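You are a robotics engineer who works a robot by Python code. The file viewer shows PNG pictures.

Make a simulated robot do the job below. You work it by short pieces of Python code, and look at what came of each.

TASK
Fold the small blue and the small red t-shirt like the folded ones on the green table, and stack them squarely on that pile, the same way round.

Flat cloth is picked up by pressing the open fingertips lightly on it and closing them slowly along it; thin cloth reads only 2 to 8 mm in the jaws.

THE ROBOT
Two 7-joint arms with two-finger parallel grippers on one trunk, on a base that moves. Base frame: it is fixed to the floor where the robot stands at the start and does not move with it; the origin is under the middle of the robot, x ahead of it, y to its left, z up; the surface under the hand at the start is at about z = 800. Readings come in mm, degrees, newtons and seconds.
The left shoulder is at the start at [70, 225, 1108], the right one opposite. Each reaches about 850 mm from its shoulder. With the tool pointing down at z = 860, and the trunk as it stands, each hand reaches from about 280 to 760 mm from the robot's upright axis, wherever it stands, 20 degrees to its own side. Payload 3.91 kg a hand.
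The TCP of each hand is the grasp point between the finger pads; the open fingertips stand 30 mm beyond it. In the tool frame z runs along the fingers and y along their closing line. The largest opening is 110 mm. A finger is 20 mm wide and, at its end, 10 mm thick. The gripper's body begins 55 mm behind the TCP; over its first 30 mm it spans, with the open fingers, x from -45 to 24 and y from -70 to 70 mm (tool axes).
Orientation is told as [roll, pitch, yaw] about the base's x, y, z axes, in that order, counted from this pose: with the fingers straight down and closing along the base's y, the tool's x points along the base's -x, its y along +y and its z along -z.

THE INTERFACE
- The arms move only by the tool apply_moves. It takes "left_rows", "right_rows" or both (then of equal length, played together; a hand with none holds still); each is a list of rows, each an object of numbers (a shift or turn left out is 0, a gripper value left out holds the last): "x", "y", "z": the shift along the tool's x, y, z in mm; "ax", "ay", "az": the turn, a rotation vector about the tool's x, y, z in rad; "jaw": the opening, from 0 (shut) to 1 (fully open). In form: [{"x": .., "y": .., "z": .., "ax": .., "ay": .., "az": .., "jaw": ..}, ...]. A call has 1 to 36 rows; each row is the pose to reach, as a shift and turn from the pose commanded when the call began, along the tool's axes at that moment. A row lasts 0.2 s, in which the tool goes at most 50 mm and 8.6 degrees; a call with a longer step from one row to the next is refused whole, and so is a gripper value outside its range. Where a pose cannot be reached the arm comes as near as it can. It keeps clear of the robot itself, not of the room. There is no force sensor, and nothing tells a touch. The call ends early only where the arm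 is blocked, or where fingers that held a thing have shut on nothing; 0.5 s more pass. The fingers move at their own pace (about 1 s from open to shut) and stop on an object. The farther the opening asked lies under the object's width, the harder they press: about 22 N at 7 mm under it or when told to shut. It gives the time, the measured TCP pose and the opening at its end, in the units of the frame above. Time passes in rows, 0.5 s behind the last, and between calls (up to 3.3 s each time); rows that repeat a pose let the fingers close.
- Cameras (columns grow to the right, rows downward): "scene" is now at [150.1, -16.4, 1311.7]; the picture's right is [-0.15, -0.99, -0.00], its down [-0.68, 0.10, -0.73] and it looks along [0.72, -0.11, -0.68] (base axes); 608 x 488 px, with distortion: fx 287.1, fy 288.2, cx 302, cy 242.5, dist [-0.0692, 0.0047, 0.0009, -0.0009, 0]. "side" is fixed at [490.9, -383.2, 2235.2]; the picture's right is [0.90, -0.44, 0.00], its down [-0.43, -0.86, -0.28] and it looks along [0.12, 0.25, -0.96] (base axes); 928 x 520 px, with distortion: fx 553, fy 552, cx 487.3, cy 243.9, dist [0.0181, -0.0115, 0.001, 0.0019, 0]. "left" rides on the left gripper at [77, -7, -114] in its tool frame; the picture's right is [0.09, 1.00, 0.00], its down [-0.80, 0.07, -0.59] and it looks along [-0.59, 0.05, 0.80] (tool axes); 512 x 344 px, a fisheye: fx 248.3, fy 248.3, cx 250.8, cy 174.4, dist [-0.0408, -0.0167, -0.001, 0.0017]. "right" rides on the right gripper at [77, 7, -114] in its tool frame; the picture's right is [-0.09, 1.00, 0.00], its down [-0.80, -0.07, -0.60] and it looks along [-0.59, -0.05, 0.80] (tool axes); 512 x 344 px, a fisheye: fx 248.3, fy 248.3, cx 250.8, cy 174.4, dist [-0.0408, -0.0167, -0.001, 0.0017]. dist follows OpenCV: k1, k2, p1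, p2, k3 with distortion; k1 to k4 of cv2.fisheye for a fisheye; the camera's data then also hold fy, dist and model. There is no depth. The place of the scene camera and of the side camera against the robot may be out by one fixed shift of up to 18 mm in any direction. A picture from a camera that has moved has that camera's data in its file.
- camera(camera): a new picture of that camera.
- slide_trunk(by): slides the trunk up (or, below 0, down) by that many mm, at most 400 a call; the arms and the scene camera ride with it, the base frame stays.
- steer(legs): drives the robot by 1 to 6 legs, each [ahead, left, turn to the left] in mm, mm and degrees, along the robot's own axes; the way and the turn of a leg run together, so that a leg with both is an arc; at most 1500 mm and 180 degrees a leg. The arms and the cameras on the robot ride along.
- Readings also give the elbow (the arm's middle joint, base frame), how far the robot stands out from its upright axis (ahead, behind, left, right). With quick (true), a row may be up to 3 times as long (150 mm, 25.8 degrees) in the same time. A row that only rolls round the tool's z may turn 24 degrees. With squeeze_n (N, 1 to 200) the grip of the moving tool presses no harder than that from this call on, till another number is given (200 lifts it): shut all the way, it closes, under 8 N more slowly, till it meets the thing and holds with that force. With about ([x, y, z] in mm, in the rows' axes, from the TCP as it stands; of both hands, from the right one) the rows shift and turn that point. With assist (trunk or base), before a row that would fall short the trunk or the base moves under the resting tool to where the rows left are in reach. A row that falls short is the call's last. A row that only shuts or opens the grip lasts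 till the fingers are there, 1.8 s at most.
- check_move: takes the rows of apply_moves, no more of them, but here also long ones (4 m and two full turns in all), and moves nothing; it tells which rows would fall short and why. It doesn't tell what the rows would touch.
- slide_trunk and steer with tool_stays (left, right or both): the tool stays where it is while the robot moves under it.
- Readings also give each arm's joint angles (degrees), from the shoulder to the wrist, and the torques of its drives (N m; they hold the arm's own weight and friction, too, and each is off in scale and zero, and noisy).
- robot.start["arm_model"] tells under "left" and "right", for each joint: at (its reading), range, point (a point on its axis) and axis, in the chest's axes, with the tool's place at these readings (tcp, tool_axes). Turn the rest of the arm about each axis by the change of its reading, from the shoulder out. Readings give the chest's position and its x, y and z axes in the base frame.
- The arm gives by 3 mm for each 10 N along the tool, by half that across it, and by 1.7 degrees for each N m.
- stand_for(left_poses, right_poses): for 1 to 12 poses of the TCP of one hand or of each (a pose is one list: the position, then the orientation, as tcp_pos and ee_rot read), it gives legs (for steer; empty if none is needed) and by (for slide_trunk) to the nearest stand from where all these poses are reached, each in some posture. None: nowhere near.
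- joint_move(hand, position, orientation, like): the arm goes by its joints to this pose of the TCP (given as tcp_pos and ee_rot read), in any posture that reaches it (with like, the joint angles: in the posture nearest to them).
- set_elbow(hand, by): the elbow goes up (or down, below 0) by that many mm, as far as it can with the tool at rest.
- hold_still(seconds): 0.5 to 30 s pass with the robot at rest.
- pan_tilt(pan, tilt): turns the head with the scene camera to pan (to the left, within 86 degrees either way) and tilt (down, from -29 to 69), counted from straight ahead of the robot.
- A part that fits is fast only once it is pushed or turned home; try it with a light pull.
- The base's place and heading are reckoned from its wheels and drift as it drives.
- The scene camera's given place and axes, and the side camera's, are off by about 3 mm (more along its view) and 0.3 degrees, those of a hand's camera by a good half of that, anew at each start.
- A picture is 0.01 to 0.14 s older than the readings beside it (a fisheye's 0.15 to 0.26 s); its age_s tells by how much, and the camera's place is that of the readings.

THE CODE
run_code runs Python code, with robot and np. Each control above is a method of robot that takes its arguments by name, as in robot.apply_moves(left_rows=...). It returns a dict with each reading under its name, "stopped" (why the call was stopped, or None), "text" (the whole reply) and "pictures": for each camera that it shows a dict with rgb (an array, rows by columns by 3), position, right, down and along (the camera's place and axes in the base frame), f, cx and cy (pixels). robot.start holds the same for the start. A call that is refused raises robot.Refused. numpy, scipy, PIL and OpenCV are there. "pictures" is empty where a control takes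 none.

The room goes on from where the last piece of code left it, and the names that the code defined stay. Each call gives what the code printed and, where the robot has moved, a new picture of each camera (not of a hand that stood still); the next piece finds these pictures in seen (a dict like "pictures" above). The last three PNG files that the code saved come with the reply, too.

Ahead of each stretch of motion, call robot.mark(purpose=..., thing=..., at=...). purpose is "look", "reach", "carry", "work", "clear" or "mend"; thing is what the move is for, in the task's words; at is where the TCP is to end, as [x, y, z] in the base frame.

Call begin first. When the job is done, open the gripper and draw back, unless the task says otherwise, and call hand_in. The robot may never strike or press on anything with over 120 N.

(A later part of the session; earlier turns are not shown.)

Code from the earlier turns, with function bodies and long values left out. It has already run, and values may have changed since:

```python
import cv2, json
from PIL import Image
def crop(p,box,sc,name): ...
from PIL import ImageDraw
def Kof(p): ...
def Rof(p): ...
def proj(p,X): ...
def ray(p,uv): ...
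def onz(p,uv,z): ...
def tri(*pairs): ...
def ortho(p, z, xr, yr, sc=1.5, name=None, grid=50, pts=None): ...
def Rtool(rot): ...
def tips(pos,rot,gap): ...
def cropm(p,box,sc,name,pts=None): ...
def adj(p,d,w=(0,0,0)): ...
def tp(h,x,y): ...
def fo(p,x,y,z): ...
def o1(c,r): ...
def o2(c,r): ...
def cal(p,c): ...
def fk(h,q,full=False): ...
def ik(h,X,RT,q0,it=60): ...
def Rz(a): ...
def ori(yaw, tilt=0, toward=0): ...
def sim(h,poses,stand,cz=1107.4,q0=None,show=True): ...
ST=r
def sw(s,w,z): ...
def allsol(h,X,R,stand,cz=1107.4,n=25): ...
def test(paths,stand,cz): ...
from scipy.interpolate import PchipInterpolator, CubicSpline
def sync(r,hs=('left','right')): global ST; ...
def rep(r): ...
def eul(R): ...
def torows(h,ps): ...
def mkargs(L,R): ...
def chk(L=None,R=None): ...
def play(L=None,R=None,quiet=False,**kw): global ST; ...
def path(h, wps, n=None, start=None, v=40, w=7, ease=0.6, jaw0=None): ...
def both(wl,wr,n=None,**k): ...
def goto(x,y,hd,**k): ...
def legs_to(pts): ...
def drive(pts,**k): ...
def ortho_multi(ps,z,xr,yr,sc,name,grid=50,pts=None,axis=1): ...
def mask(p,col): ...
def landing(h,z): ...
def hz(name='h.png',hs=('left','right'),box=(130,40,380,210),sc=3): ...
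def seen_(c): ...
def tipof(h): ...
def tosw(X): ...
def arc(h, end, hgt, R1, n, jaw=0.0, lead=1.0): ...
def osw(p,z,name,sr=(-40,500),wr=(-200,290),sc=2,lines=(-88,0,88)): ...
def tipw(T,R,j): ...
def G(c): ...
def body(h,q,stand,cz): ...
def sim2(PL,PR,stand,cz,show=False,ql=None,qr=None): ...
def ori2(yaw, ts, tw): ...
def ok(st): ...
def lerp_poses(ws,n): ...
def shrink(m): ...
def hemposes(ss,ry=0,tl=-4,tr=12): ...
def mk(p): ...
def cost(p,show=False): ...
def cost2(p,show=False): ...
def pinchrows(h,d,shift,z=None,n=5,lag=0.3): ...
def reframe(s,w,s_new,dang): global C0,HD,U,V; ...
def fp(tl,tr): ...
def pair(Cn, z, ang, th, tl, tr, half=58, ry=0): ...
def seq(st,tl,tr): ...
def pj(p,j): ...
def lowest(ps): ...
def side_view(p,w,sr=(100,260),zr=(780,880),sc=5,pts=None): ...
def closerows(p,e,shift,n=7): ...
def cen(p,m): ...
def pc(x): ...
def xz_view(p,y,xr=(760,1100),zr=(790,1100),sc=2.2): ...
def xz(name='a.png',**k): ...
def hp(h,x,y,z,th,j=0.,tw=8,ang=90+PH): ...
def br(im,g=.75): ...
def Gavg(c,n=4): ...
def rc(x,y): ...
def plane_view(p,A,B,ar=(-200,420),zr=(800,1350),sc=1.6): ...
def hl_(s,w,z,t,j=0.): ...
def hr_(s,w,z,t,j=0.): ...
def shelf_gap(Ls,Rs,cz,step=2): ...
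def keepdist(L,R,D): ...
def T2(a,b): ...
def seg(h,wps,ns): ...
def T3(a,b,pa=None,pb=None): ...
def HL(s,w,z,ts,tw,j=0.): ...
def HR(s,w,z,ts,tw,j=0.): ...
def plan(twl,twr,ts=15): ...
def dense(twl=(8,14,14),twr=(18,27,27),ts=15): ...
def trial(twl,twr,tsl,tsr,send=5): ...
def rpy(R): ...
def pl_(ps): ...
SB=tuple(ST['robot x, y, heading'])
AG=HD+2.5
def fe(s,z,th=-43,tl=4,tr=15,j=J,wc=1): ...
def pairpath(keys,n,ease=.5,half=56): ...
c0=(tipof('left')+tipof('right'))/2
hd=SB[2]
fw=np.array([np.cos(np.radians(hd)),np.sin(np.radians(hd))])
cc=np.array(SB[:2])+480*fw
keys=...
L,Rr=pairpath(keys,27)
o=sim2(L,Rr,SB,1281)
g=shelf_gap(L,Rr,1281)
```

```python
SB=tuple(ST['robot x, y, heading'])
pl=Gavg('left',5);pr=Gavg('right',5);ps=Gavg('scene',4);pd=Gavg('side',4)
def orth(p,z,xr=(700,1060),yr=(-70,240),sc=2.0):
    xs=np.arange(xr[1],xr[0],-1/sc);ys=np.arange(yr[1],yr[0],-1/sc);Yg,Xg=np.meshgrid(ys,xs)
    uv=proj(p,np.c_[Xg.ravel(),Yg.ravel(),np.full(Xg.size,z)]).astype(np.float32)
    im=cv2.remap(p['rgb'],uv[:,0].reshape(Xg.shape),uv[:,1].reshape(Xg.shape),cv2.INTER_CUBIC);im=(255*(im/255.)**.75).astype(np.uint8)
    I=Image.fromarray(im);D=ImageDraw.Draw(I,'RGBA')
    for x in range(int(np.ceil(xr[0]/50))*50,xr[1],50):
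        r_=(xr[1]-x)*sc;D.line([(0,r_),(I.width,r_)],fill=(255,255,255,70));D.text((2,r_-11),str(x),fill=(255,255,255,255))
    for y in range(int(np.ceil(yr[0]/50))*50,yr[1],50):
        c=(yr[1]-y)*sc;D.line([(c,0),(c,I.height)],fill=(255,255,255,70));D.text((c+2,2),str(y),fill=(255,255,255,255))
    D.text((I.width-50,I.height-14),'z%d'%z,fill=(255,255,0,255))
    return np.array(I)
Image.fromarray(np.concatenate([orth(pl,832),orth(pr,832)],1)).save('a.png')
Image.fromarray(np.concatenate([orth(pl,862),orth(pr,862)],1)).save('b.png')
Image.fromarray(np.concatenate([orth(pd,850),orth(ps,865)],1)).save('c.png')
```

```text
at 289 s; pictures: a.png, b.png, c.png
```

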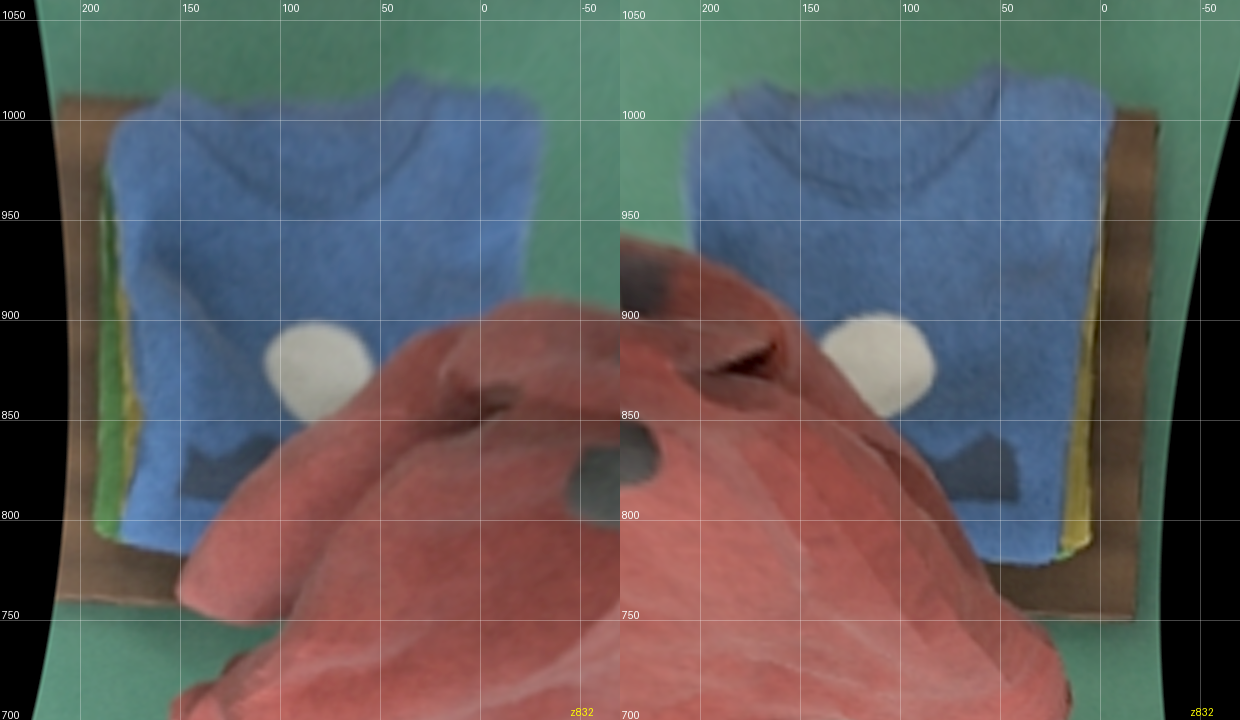

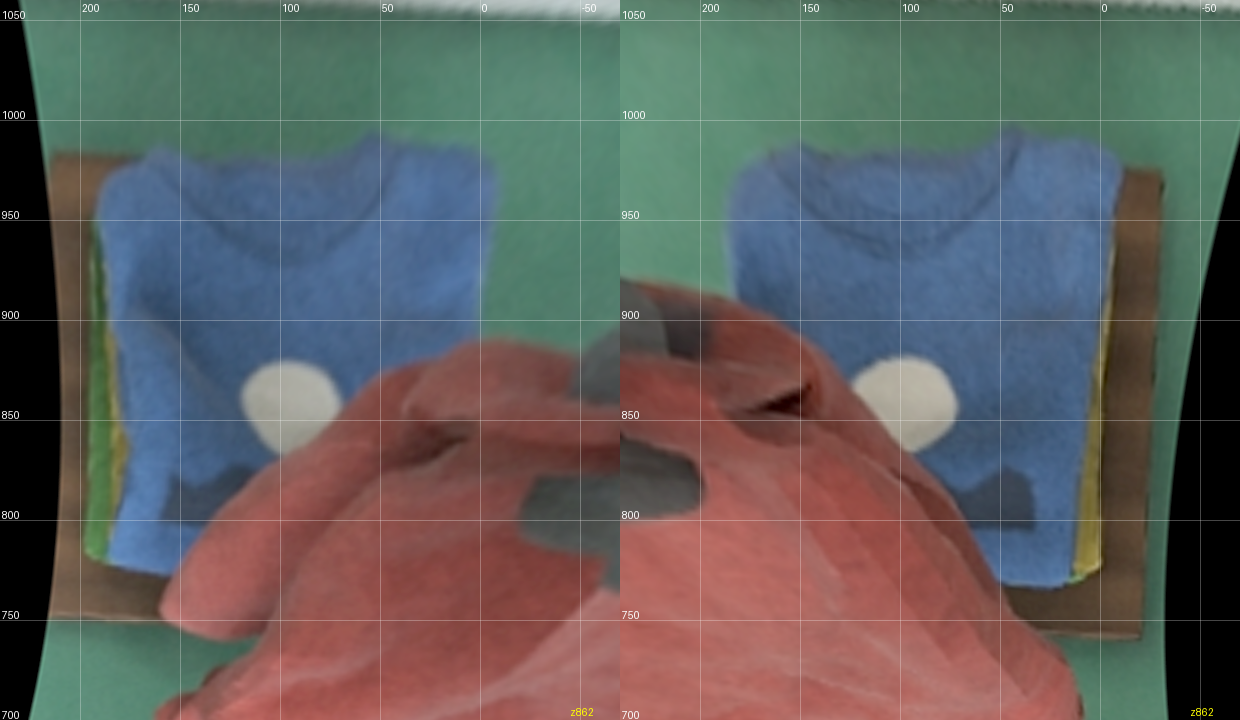

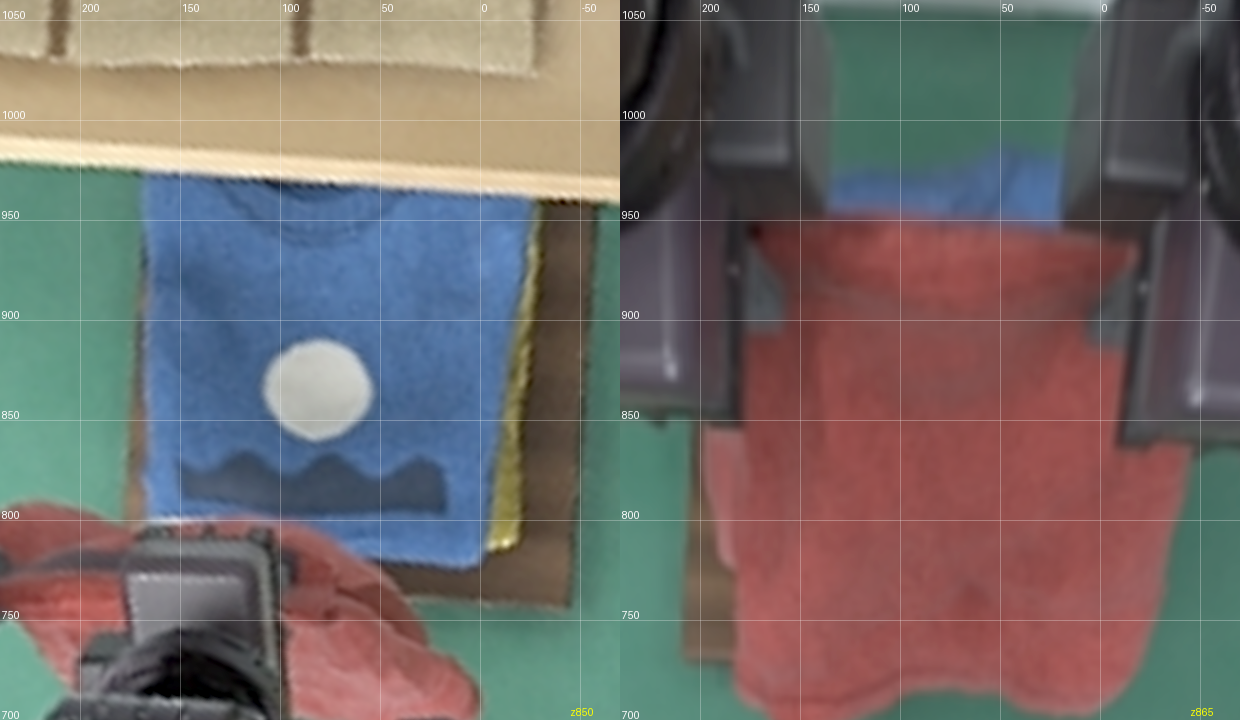

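```python
PH=-2.0
def pc(x): return np.array([x,95+(x-890)*np.tan(np.radians(PH))])
c0=(tipof('left')+tipof('right'))/2;v_=tipof('left')-tipof('right');a0=np.degrees(np.arctan2(v_[1],v_[0]));print(c0,a0,np.linalg.norm(v_))
keys=[[*c0,a0,28,-10,10],[*pc(830),1106,90+PH,52,-10,10],[*pc(968),1098,90+PH,76,-10,10]]
L,Rr=pairpath(keys,16,ease=.8)
r=chk(L,Rr);QL=ST['left_joint angles'];QR=ST['right_joint angles'];o=sim2(L,Rr,SB,1281);print(o)
for cz in(1281,1240,1200):print(cz,shelf_gap(L,Rr,cz))
```

```text
[ 709.86210631   94.62796047 1098.49311213] 87.0141558098249 112.6835950503822
every row is in reach
[(0, 0, 60), (0, 0, 60), (0, 0, 60), (0, 0, 60), (0, 0, 60), (0, 0, 60), (0, 0, 60), (0, 0, 60), (0, 0, 60), (0, 0, 60), (0, 0, 60), (0, 0, 60), (0, 0, 60), (0, 0, 60), (0, 0, 60), (0, 0, 60)]
1281 [155, 150, 138, 124, 118, 134, 161, 183, 191]
1240 [155, 152, 147, 132, 122, 131, 155, 176, 185]
1200 [155, 152, 149, 140, 127, 130, 150, 171, 179]
at 289 s; pictures: scene, side
```

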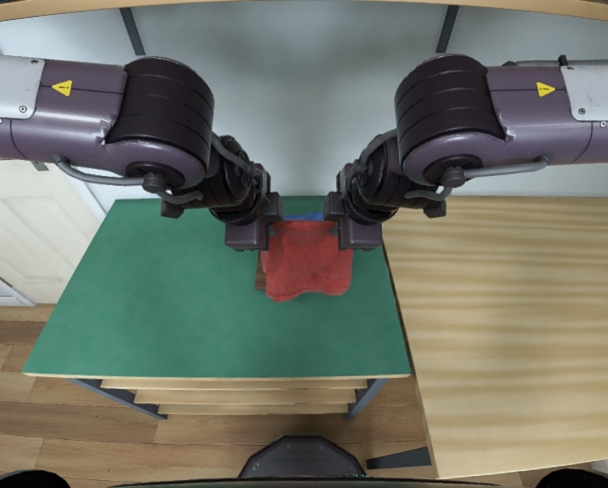

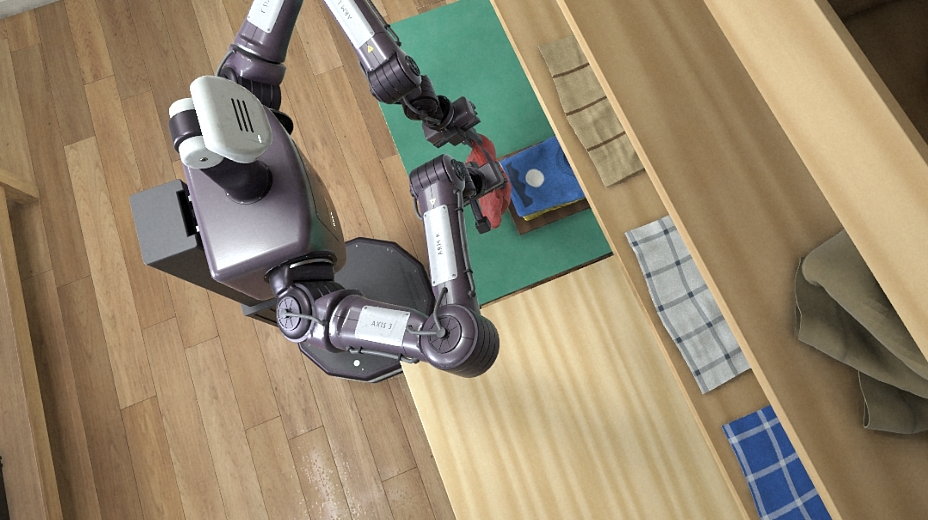

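```python
X=tri((pl,(171,39)),(ps,(276,302)));print(X)
X2=tri((pr,(326,29)),(ps,(340,295)));print(X2)
zlow=min((X[0] if isinstance(X,tuple) else X)[2],(X2[0] if isinstance(X2,tuple) else X2)[2]);print(zlow)
if zlow>895:
    robot.mark(purpose="carry",thing="folded small red t-shirt onto the pile",at=[float(v) for v in L[-1][0]])
    play(L,Rr)
    pl=Gavg('left',4);pr=Gavg('right',4);ps=Gavg('scene',4)
    Image.fromarray(np.concatenate([cv2.resize(br_,None,fx=1.6,fy=1.6,interpolation=cv2.INTER_CUBIC) for br_ in(pl['rgb'],pr['rgb'])],1)).save('h.png')
    cropm(ps,(220,120,400,300),5,'a.png')
```

```text
(array([709.1, 157.6, 838.2]), [2.8, 2.8])
(array([701.8,   9.3, 868.9]), [2.5, 2.5])
838.2
at 289 s; pictures: none, as the robot has not moved
```

```python
print(ps['position'],pl['position'],pr['position'],pd['position'])
cropm(pl,(130,20,290,150),6,'h.png');cropm(pr,(220,10,380,140),6,'b.png')
I1=Image.fromarray(ps['rgb'][210:320,245:370]).resize((750,660),Image.BICUBIC);I2=Image.fromarray(pd['rgb'][125:240,450:525]).resize((450,690),Image.BICUBIC)
I=Image.new('RGB',(1200,690));I.paste(I1,(0,0));I.paste(I2,(750,0));I.save('a.png')
```

```text
[ 374.18633742  116.37439774 1463.96965518] [ 652.4  255.  1210. ] [ 633.3  -58.9 1209.5] [ 491.63182775 -387.93555228 2237.89789801]
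at 289 s; pictures: h.png, b.png, a.png
```

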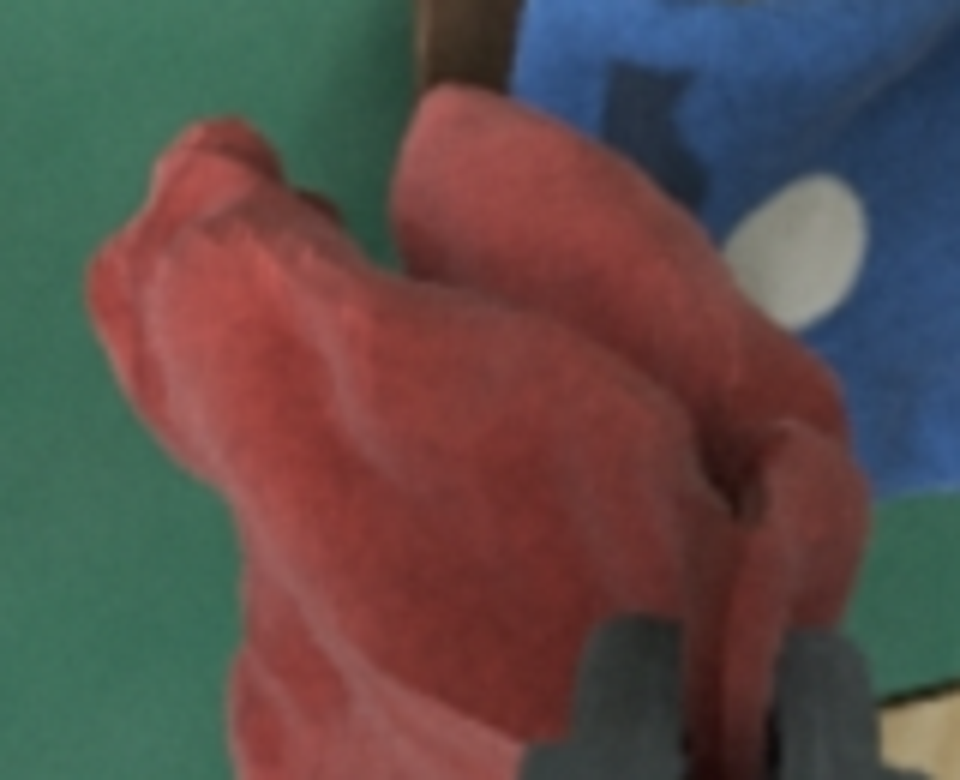

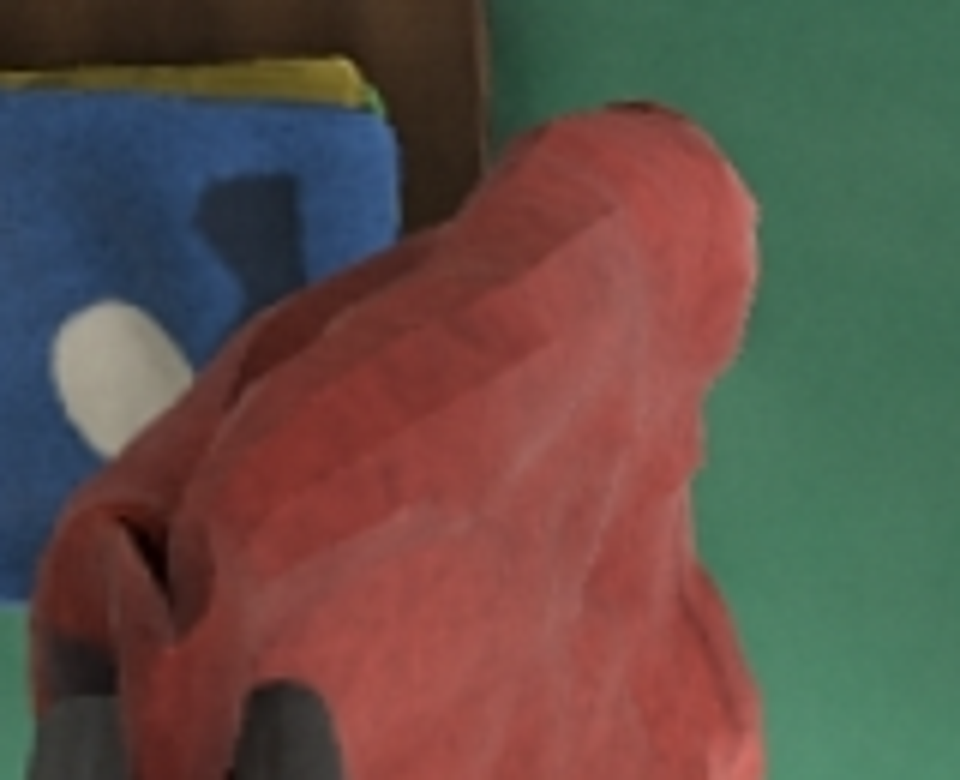

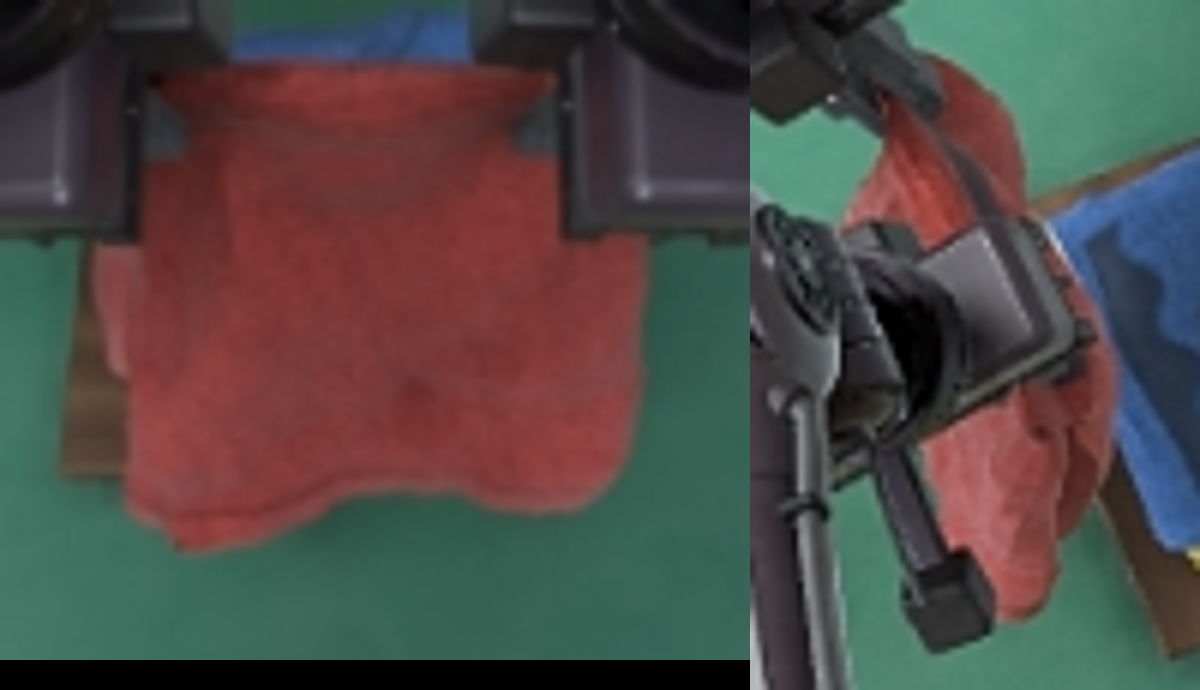

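```python
print(tri((pl,(144.7,66.7)),(ps,(274.2,301.3))))
print(tri((pl,(167.5,39.7)),(ps,(266.3,295))))
print(tri((pl,(204,34)),(ps,(264,272))))
print(tri((pr,(326.7,27)),(ps,(346,291))))
print(tri((pr,(346,47)),(ps,(336,295.5))))
print(tri((pd,(495,228)),(ps,(345,293))),tri((pd,(495,228)),(pr,(326.7,27))))
```

```text
(array([660.5, 155.6, 931.4]), [1.7, 1.7])
(array([694.7, 174.6, 900.5]), [3.0, 3.0])
(array([735.3, 178.9, 929.3]), [1.2, 1.2])
(array([694.3,   0. , 899.5]), [2.7, 2.7])
(array([671.7,  23.7, 915.4]), [2.2, 2.2])
(array([703.8,  -5.1, 868.6]), [0.5, 0.5]) (array([724.7,  30.1, 747.3]), [3.0, 3.0])
at 289 s; pictures: none, as the robot has not moved
```

```python
keys=[[*c0,a0,28,-10,10],[*pc(800),1118,90+PH,47,-10,10],[*pc(900),1116,90+PH,65,-10,10],[*pc(975),1106,90+PH,77,-10,10]]
L,Rr=pairpath(keys,17,ease=.8)
r=chk(L,Rr);g=shelf_gap(L,Rr,1281);print(g)
if r['text'].startswith('every row') and min(g)>60:
    robot.mark(purpose="carry",thing="folded small red t-shirt onto the pile",at=[float(v) for v in L[-1][0]])
    play(L,Rr)
    pl=Gavg('left',4);pr=Gavg('right',4);ps=Gavg('scene',4)
    Image.fromarray(np.concatenate([cv2.resize(br_,None,fx=1.6,fy=1.6,interpolation=cv2.INTER_CUBIC) for br_ in(pl['rgb'],pr['rgb'])],1)).save('h.png')
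    cropm(ps,(220,120,400,300),5,'a.png')
```

```text
every row is in reach
[155, 151, 141, 127, 115, 120, 143, 169, 185, 186]
t 293.0 stopped None base [228.9, 123.4, -3.3] chest [236.0, 123.3, 1280.6]
left [946.8, 154.3, 1112.9] [77.1, -2.2, -101.6] gap 7.6 d [-1.6  0.1  0.3] q [104, 28, -127, 92, -3, -48, 35] el [586.0, 455.0, 1336.0]
right [942.8, 31.7, 1113.7] [-77.3, -2.3, 97.7] gap 8.2 d [-1.3 -0.2  1.1] q [103, 26, -126, 90, -1, -46, 33] el [551.0, -238.0, 1331.0]
EXTRA ["left joints allow a turn about the tool's z of: [230.0, -260.0]", "right joints allow a turn about the tool's z of: [260.0, -230.0]"]
at 294 s; pictures: scene, right, left, side, h.png, a.png
```

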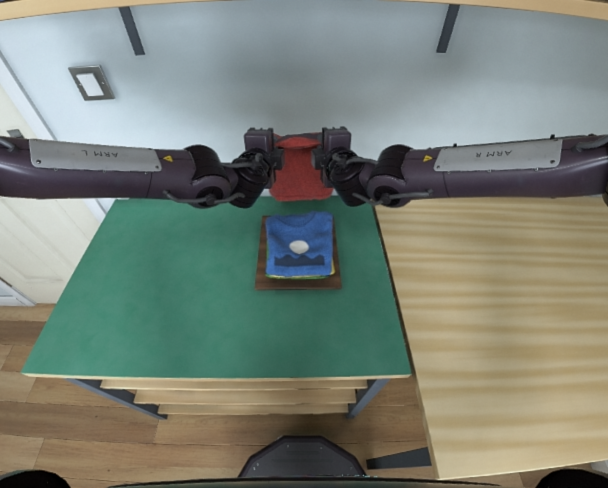

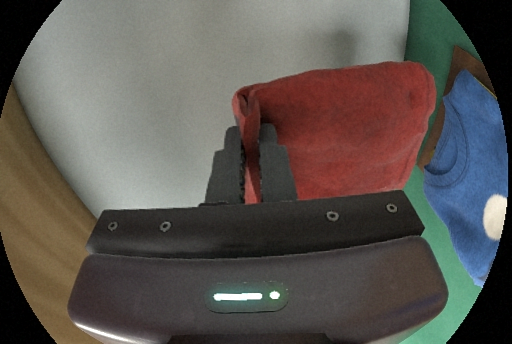

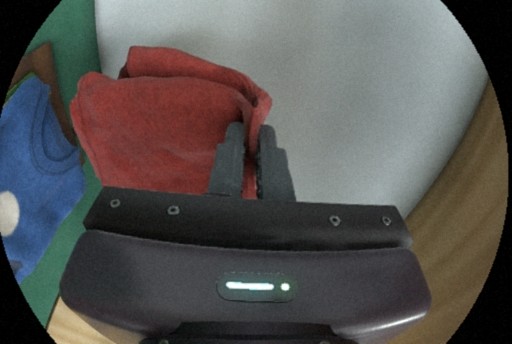

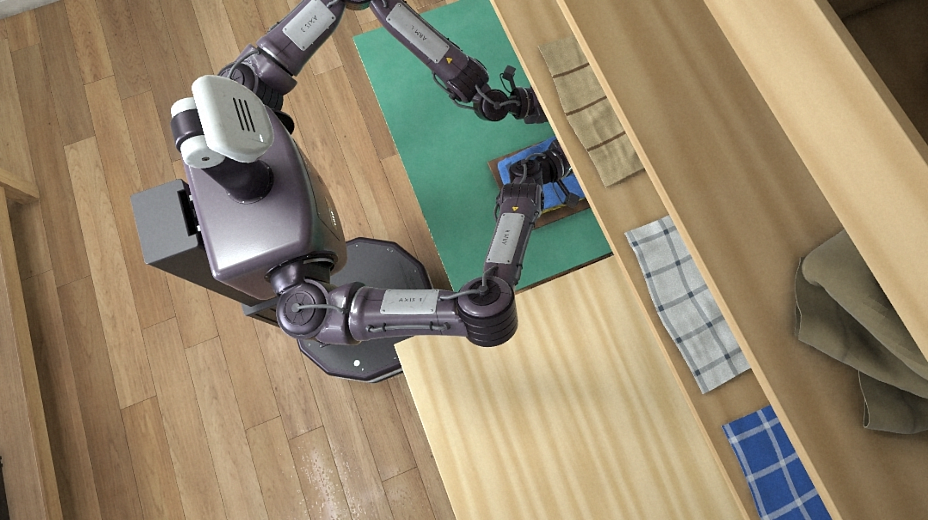

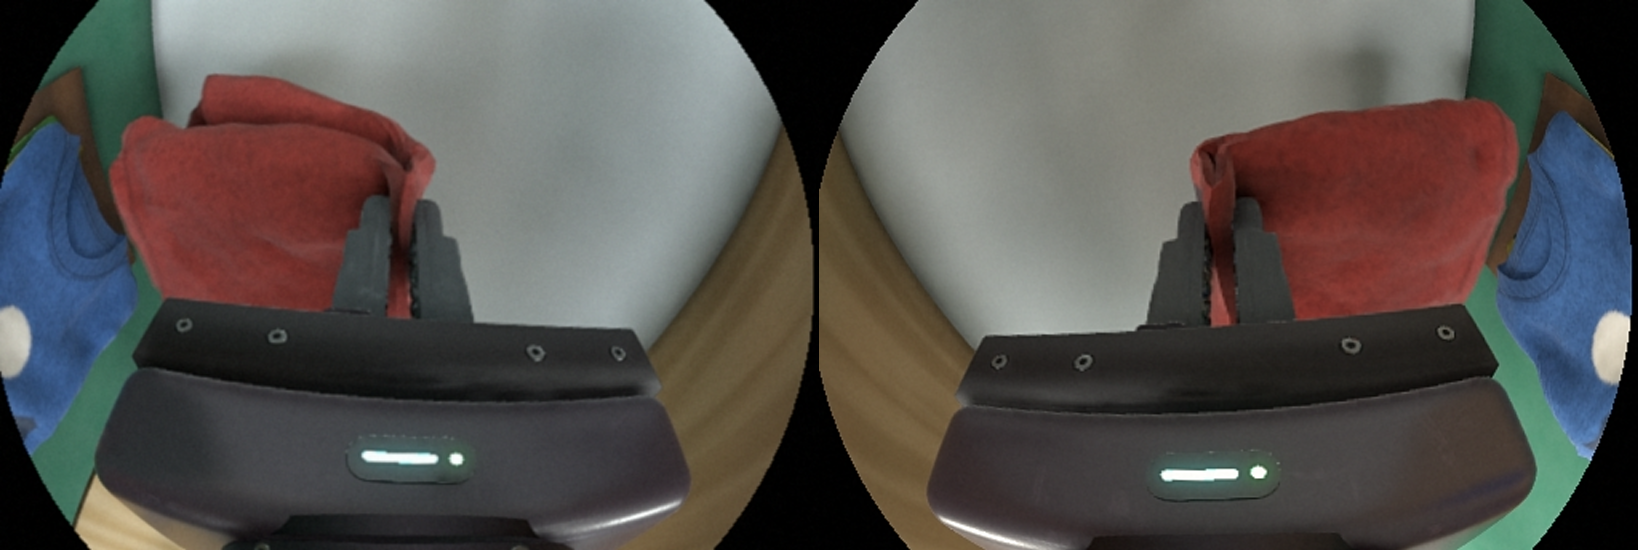

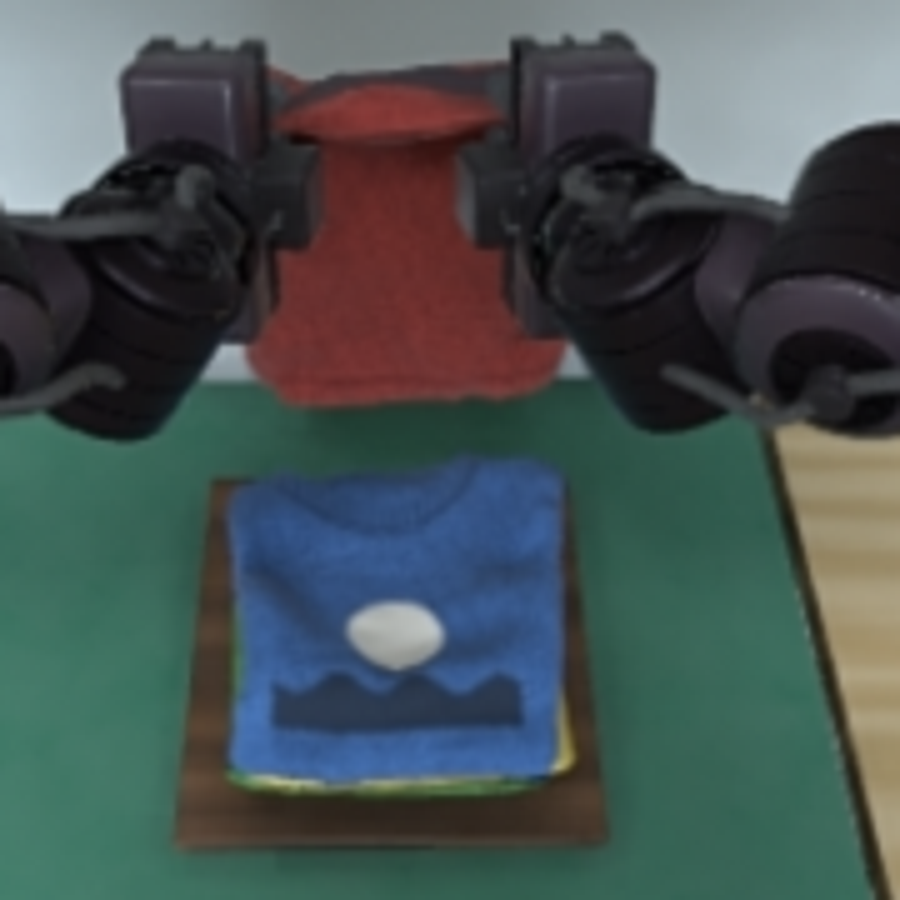

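```python
print('L corner',tri((pl,(70.6,103)),(ps,(277,201))))
print('L corner2',tri((pl,(87.5,74)),(ps,(270,191))))
print('R corner',tri((pr,(435,78)),(ps,(329,198))))
print('R corner2',tri((pr,(432,106)),(ps,(318,200))))
print('blue L tip',tri((pl,(49,86)),(ps,(276,214))),'blue R tip',tri((pr,(444,98)),(ps,(314,211))))
print('blue L shoulder',tri((pl,(33,78)),(ps,(267,217))),'blue R sh',tri((pr,(465,70)),(ps,(331,213))))
def vplane(p,y0,xr=(740,1080),zr=(800,1130),sc=2):
    xs=np.arange(xr[0],xr[1],1/sc);zs=np.arange(zr[1],zr[0],-1/sc);Xg,Zg=np.meshgrid(xs,zs)
    uv=proj(p,np.c_[Xg.ravel(),y0+(Xg.ravel()-890)*np.tan(np.radians(PH)),Zg.ravel()]).astype(np.float32)
    im=cv2.remap(p['rgb'],uv[:,0].reshape(Xg.shape),uv[:,1].reshape(Xg.shape),cv2.INTER_CUBIC);im=(255*(im/255.)**.75).astype(np.uint8)
    I=Image.fromarray(im);D=ImageDraw.Draw(I,'RGBA')
    for x in range(int(np.ceil(xr[0]/50))*50,xr[1],50):
        c=(x-xr[0])*sc;D.line([(c,0),(c,I.height)],fill=(255,255,255,70));D.text((c+2,2),str(x),fill=(255,255,0,255))
    for z in range(int(np.ceil(zr[0]/25))*25,zr[1],25):
        r_=(zr[1]-z)*sc;D.line([(0,r_),(I.width,r_)],fill=(255,255,255,70));D.text((2,r_-11),str(z),fill=(255,255,0,255))
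    return np.array(I)
Image.fromarray(np.concatenate([vplane(pl,178),vplane(pr,10)],1)).save('b.png')
```

```text
L corner (array([980.1, 149.2, 917.5]), [2.1, 2.1])
L corner2 (array([1004.5,  168.9,  931.6]), [0.1, 0.1])
R corner (array([975.7,   4.9, 923.2]), [0.8, 0.8])
R corner2 (array([973.5,  35.9, 919.4]), [0.9, 0.9])
blue L tip (array([999.4, 157.3, 845.9]), [0.8, 0.8]) blue R tip (array([998. ,  43.6, 854.3]), [1.8, 1.8])
blue L shoulder (array([975.2, 184.2, 857.6]), [0.8, 0.8]) blue R sh (array([975.1,  -7.2, 861.6]), [1.9, 1.9])
at 294 s; pictures: b.png
```

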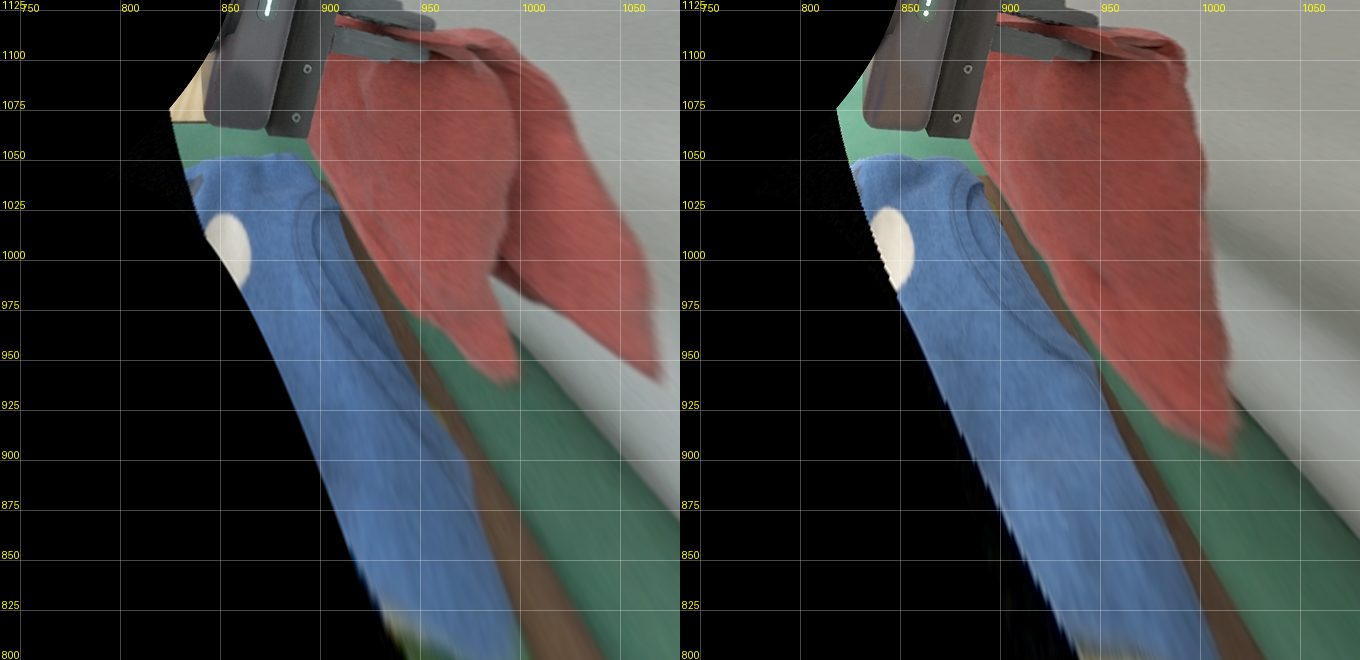

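```python
dy=np.array([0,3.])
c0=(tipof('left')+tipof('right'))/2
keys=[[*c0,90+PH,77,-10,10],[*(pc(984)+dy),1065,90+PH,79,-10,10],[*(pc(982)+dy),1043,90+PH,80,-10,10],[*(pc(948)+dy),1036,90+PH,81,-10,10],[*(pc(912)+dy),1022,90+PH,82,-10,10]]
L,Rr=pairpath(keys,13,ease=.5)
r=chk(L,Rr)
robot.mark(purpose="carry",thing="folded small red t-shirt onto the pile",at=[835.,153.,880.])
play(L,Rr)
def look3():
    global pl,pr,ps
    pl=Gavg('left',3);pr=Gavg('right',3);ps=Gavg('scene',4)
    Image.fromarray(np.concatenate([cv2.resize((255*(q/255.)**.8).astype(np.uint8),None,fx=1.6,fy=1.6,interpolation=cv2.INTER_CUBIC) for q in(pl['rgb'],pr['rgb'])],1)).save('h.png')
    cropm(ps,(220,140,400,300),5,'a.png')
    Image.fromarray(np.concatenate([vplane(pl,180,zr=(800,1060)),vplane(pr,6,zr=(800,1060))],1)).save('b.png')
look3()
```

```text
every row is in reach
t 297.2 stopped None base [229.0, 123.4, -3.3] chest [235.3, 123.2, 1279.9]
left [883.5, 159.2, 1026.7] [82.0, -1.3, -101.8] gap 7.6 d [-1.4 -0.2  0.6] q [83, 32, -126, 95, 39, -54, -4] el [581.0, 472.0, 1237.0]
right [879.1, 36.7, 1026.8] [-82.1, -1.3, 97.9] gap 8.2 d [-1.5 -0.4  0.7] q [84, 28, -126, 94, 36, -53, -1] el [546.0, -250.0, 1240.0]
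EXTRA ["left joints allow a turn about the tool's z of: [200.0, -270.0]", "right joints allow a turn about the tool's z of: [260.0, -200.0]"]
at 298 s; pictures: scene, right, left, side, h.png, a.png, b.png
```

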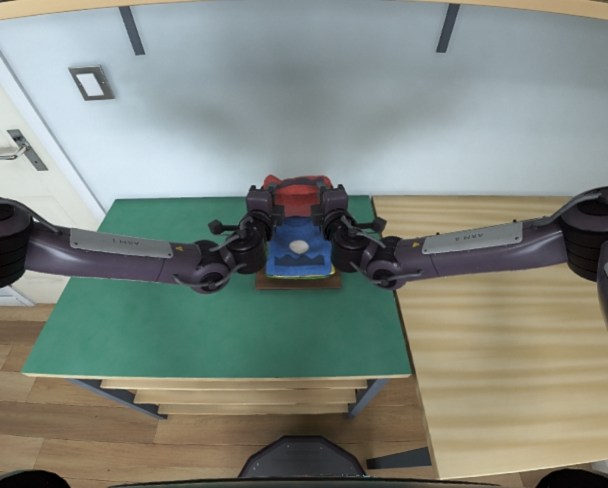

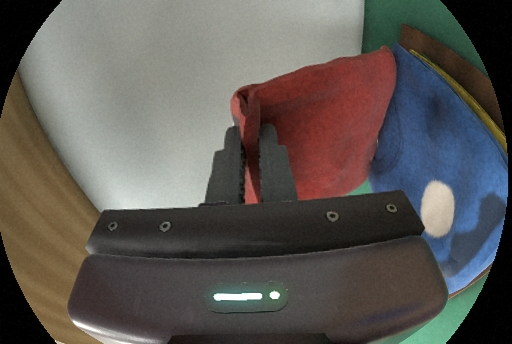

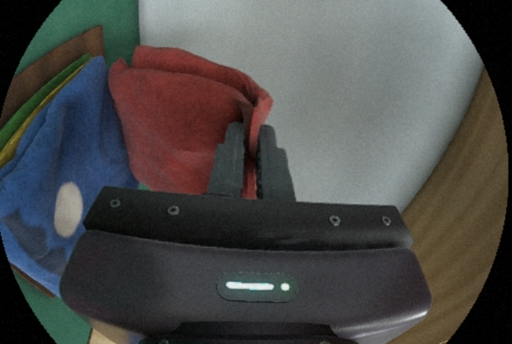

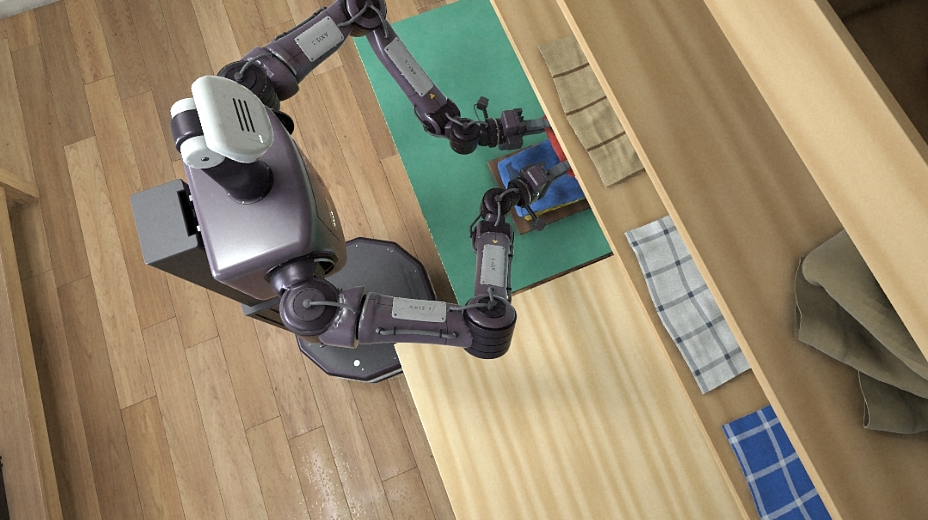

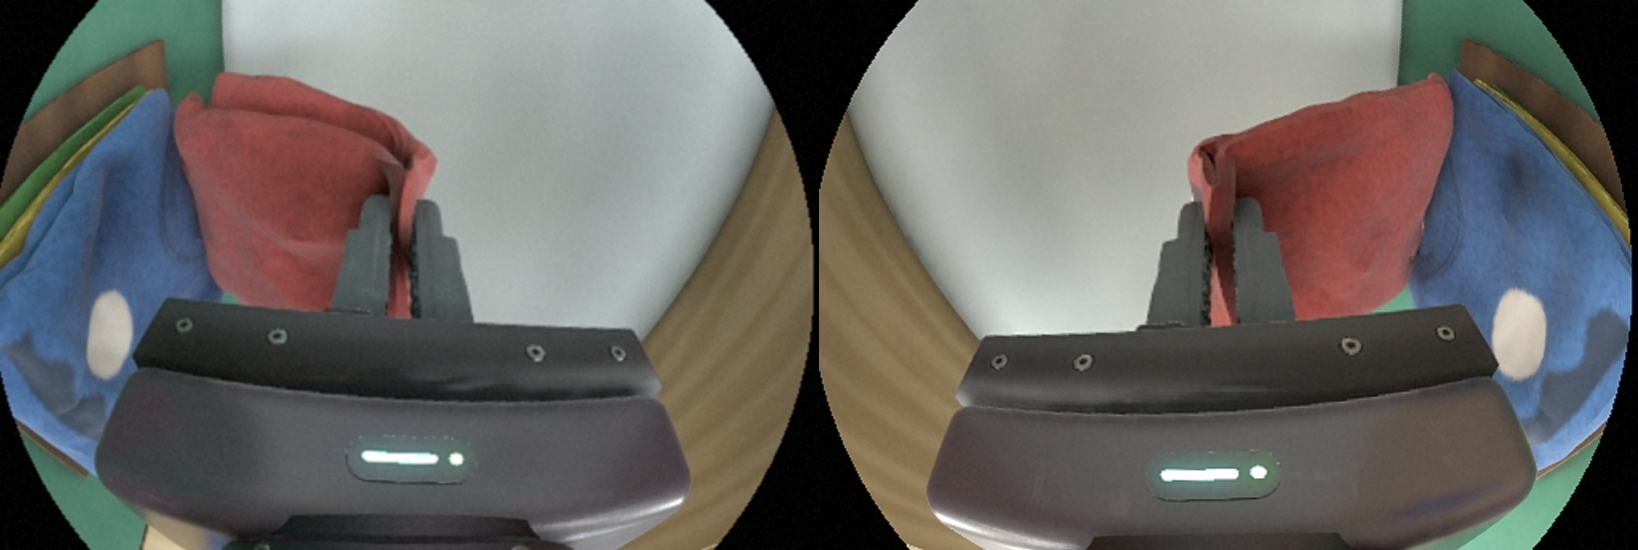

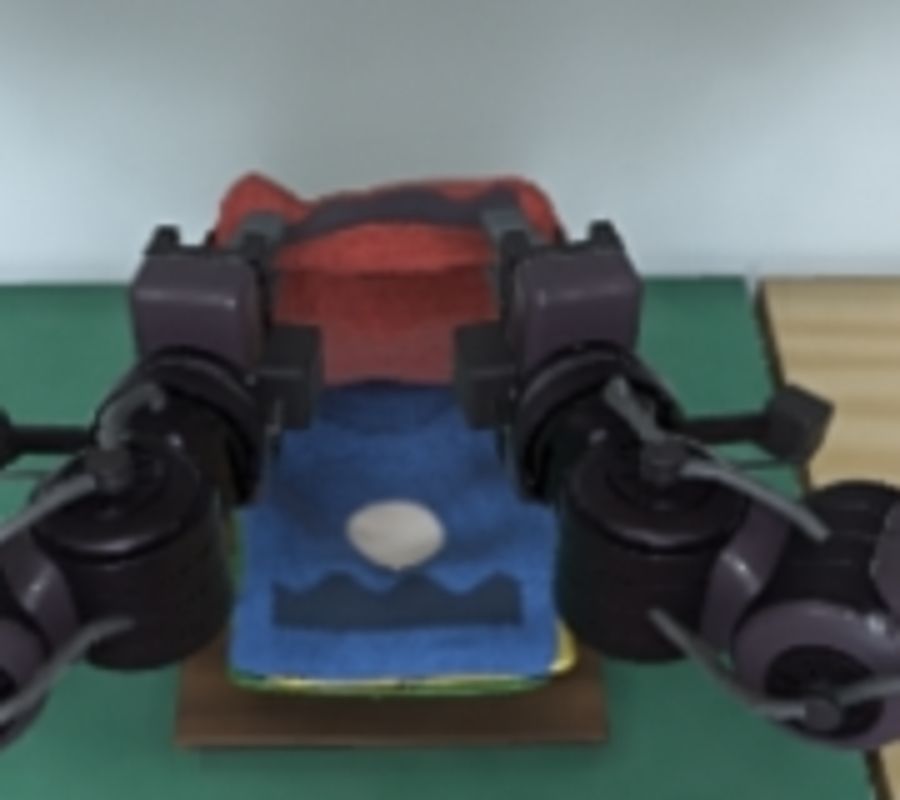

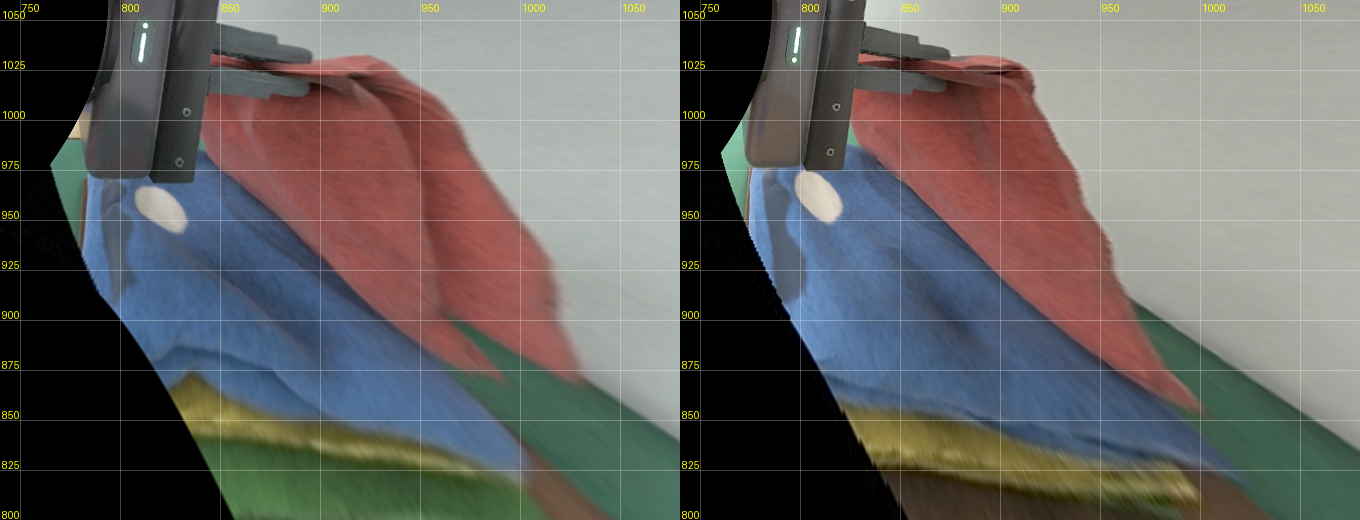

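```python
c0=(tipof('left')+tipof('right'))/2
keys=[[*c0,90+PH,82,-10,10],[*(pc(880)+dy),998,90+PH,83,-10,10],[*(pc(850)+dy*.8),966,90+PH,83,-10,10],[*(pc(828)+dy*.6),930,90+PH,81,-10,10],[*(pc(817)+dy*.5),902,90+PH,78,-10,10]]
L,Rr=pairpath(keys,11,ease=.5)
r=chk(L,Rr)
if r['text'].startswith('every row'):
    play(L,Rr);look3()
    Image.fromarray(np.concatenate([orth(ps,875),orth(Gavg('side',4),870)],1)).save('a.png')
```

```text
every row is in reach
t 300.5 stopped None base [228.9, 123.4, -3.3] chest [234.0, 123.2, 1281.8]
left [788.6, 161.4, 908.6] [78.2, -1.8, -101.8] gap 7.6 d [-1.7  0.2  0.5] q [57, 30, -122, 92, 64, -47, -29] el [540.0, 465.0, 1128.0]
right [784.5, 38.9, 908.4] [-78.3, -2.0, 97.7] gap 8.2 d [-1.5  0.   0.3] q [59, 28, -123, 90, 61, -47, -26] el [507.0, -244.0, 1132.0]
EXTRA ["left joints allow a turn about the tool's z of: [160.0, -270.0]", "right joints allow a turn about the tool's z of: [270.0, -160.0]"]
at 300 s; pictures: scene, right, left, side, h.png, b.png, a.png
```

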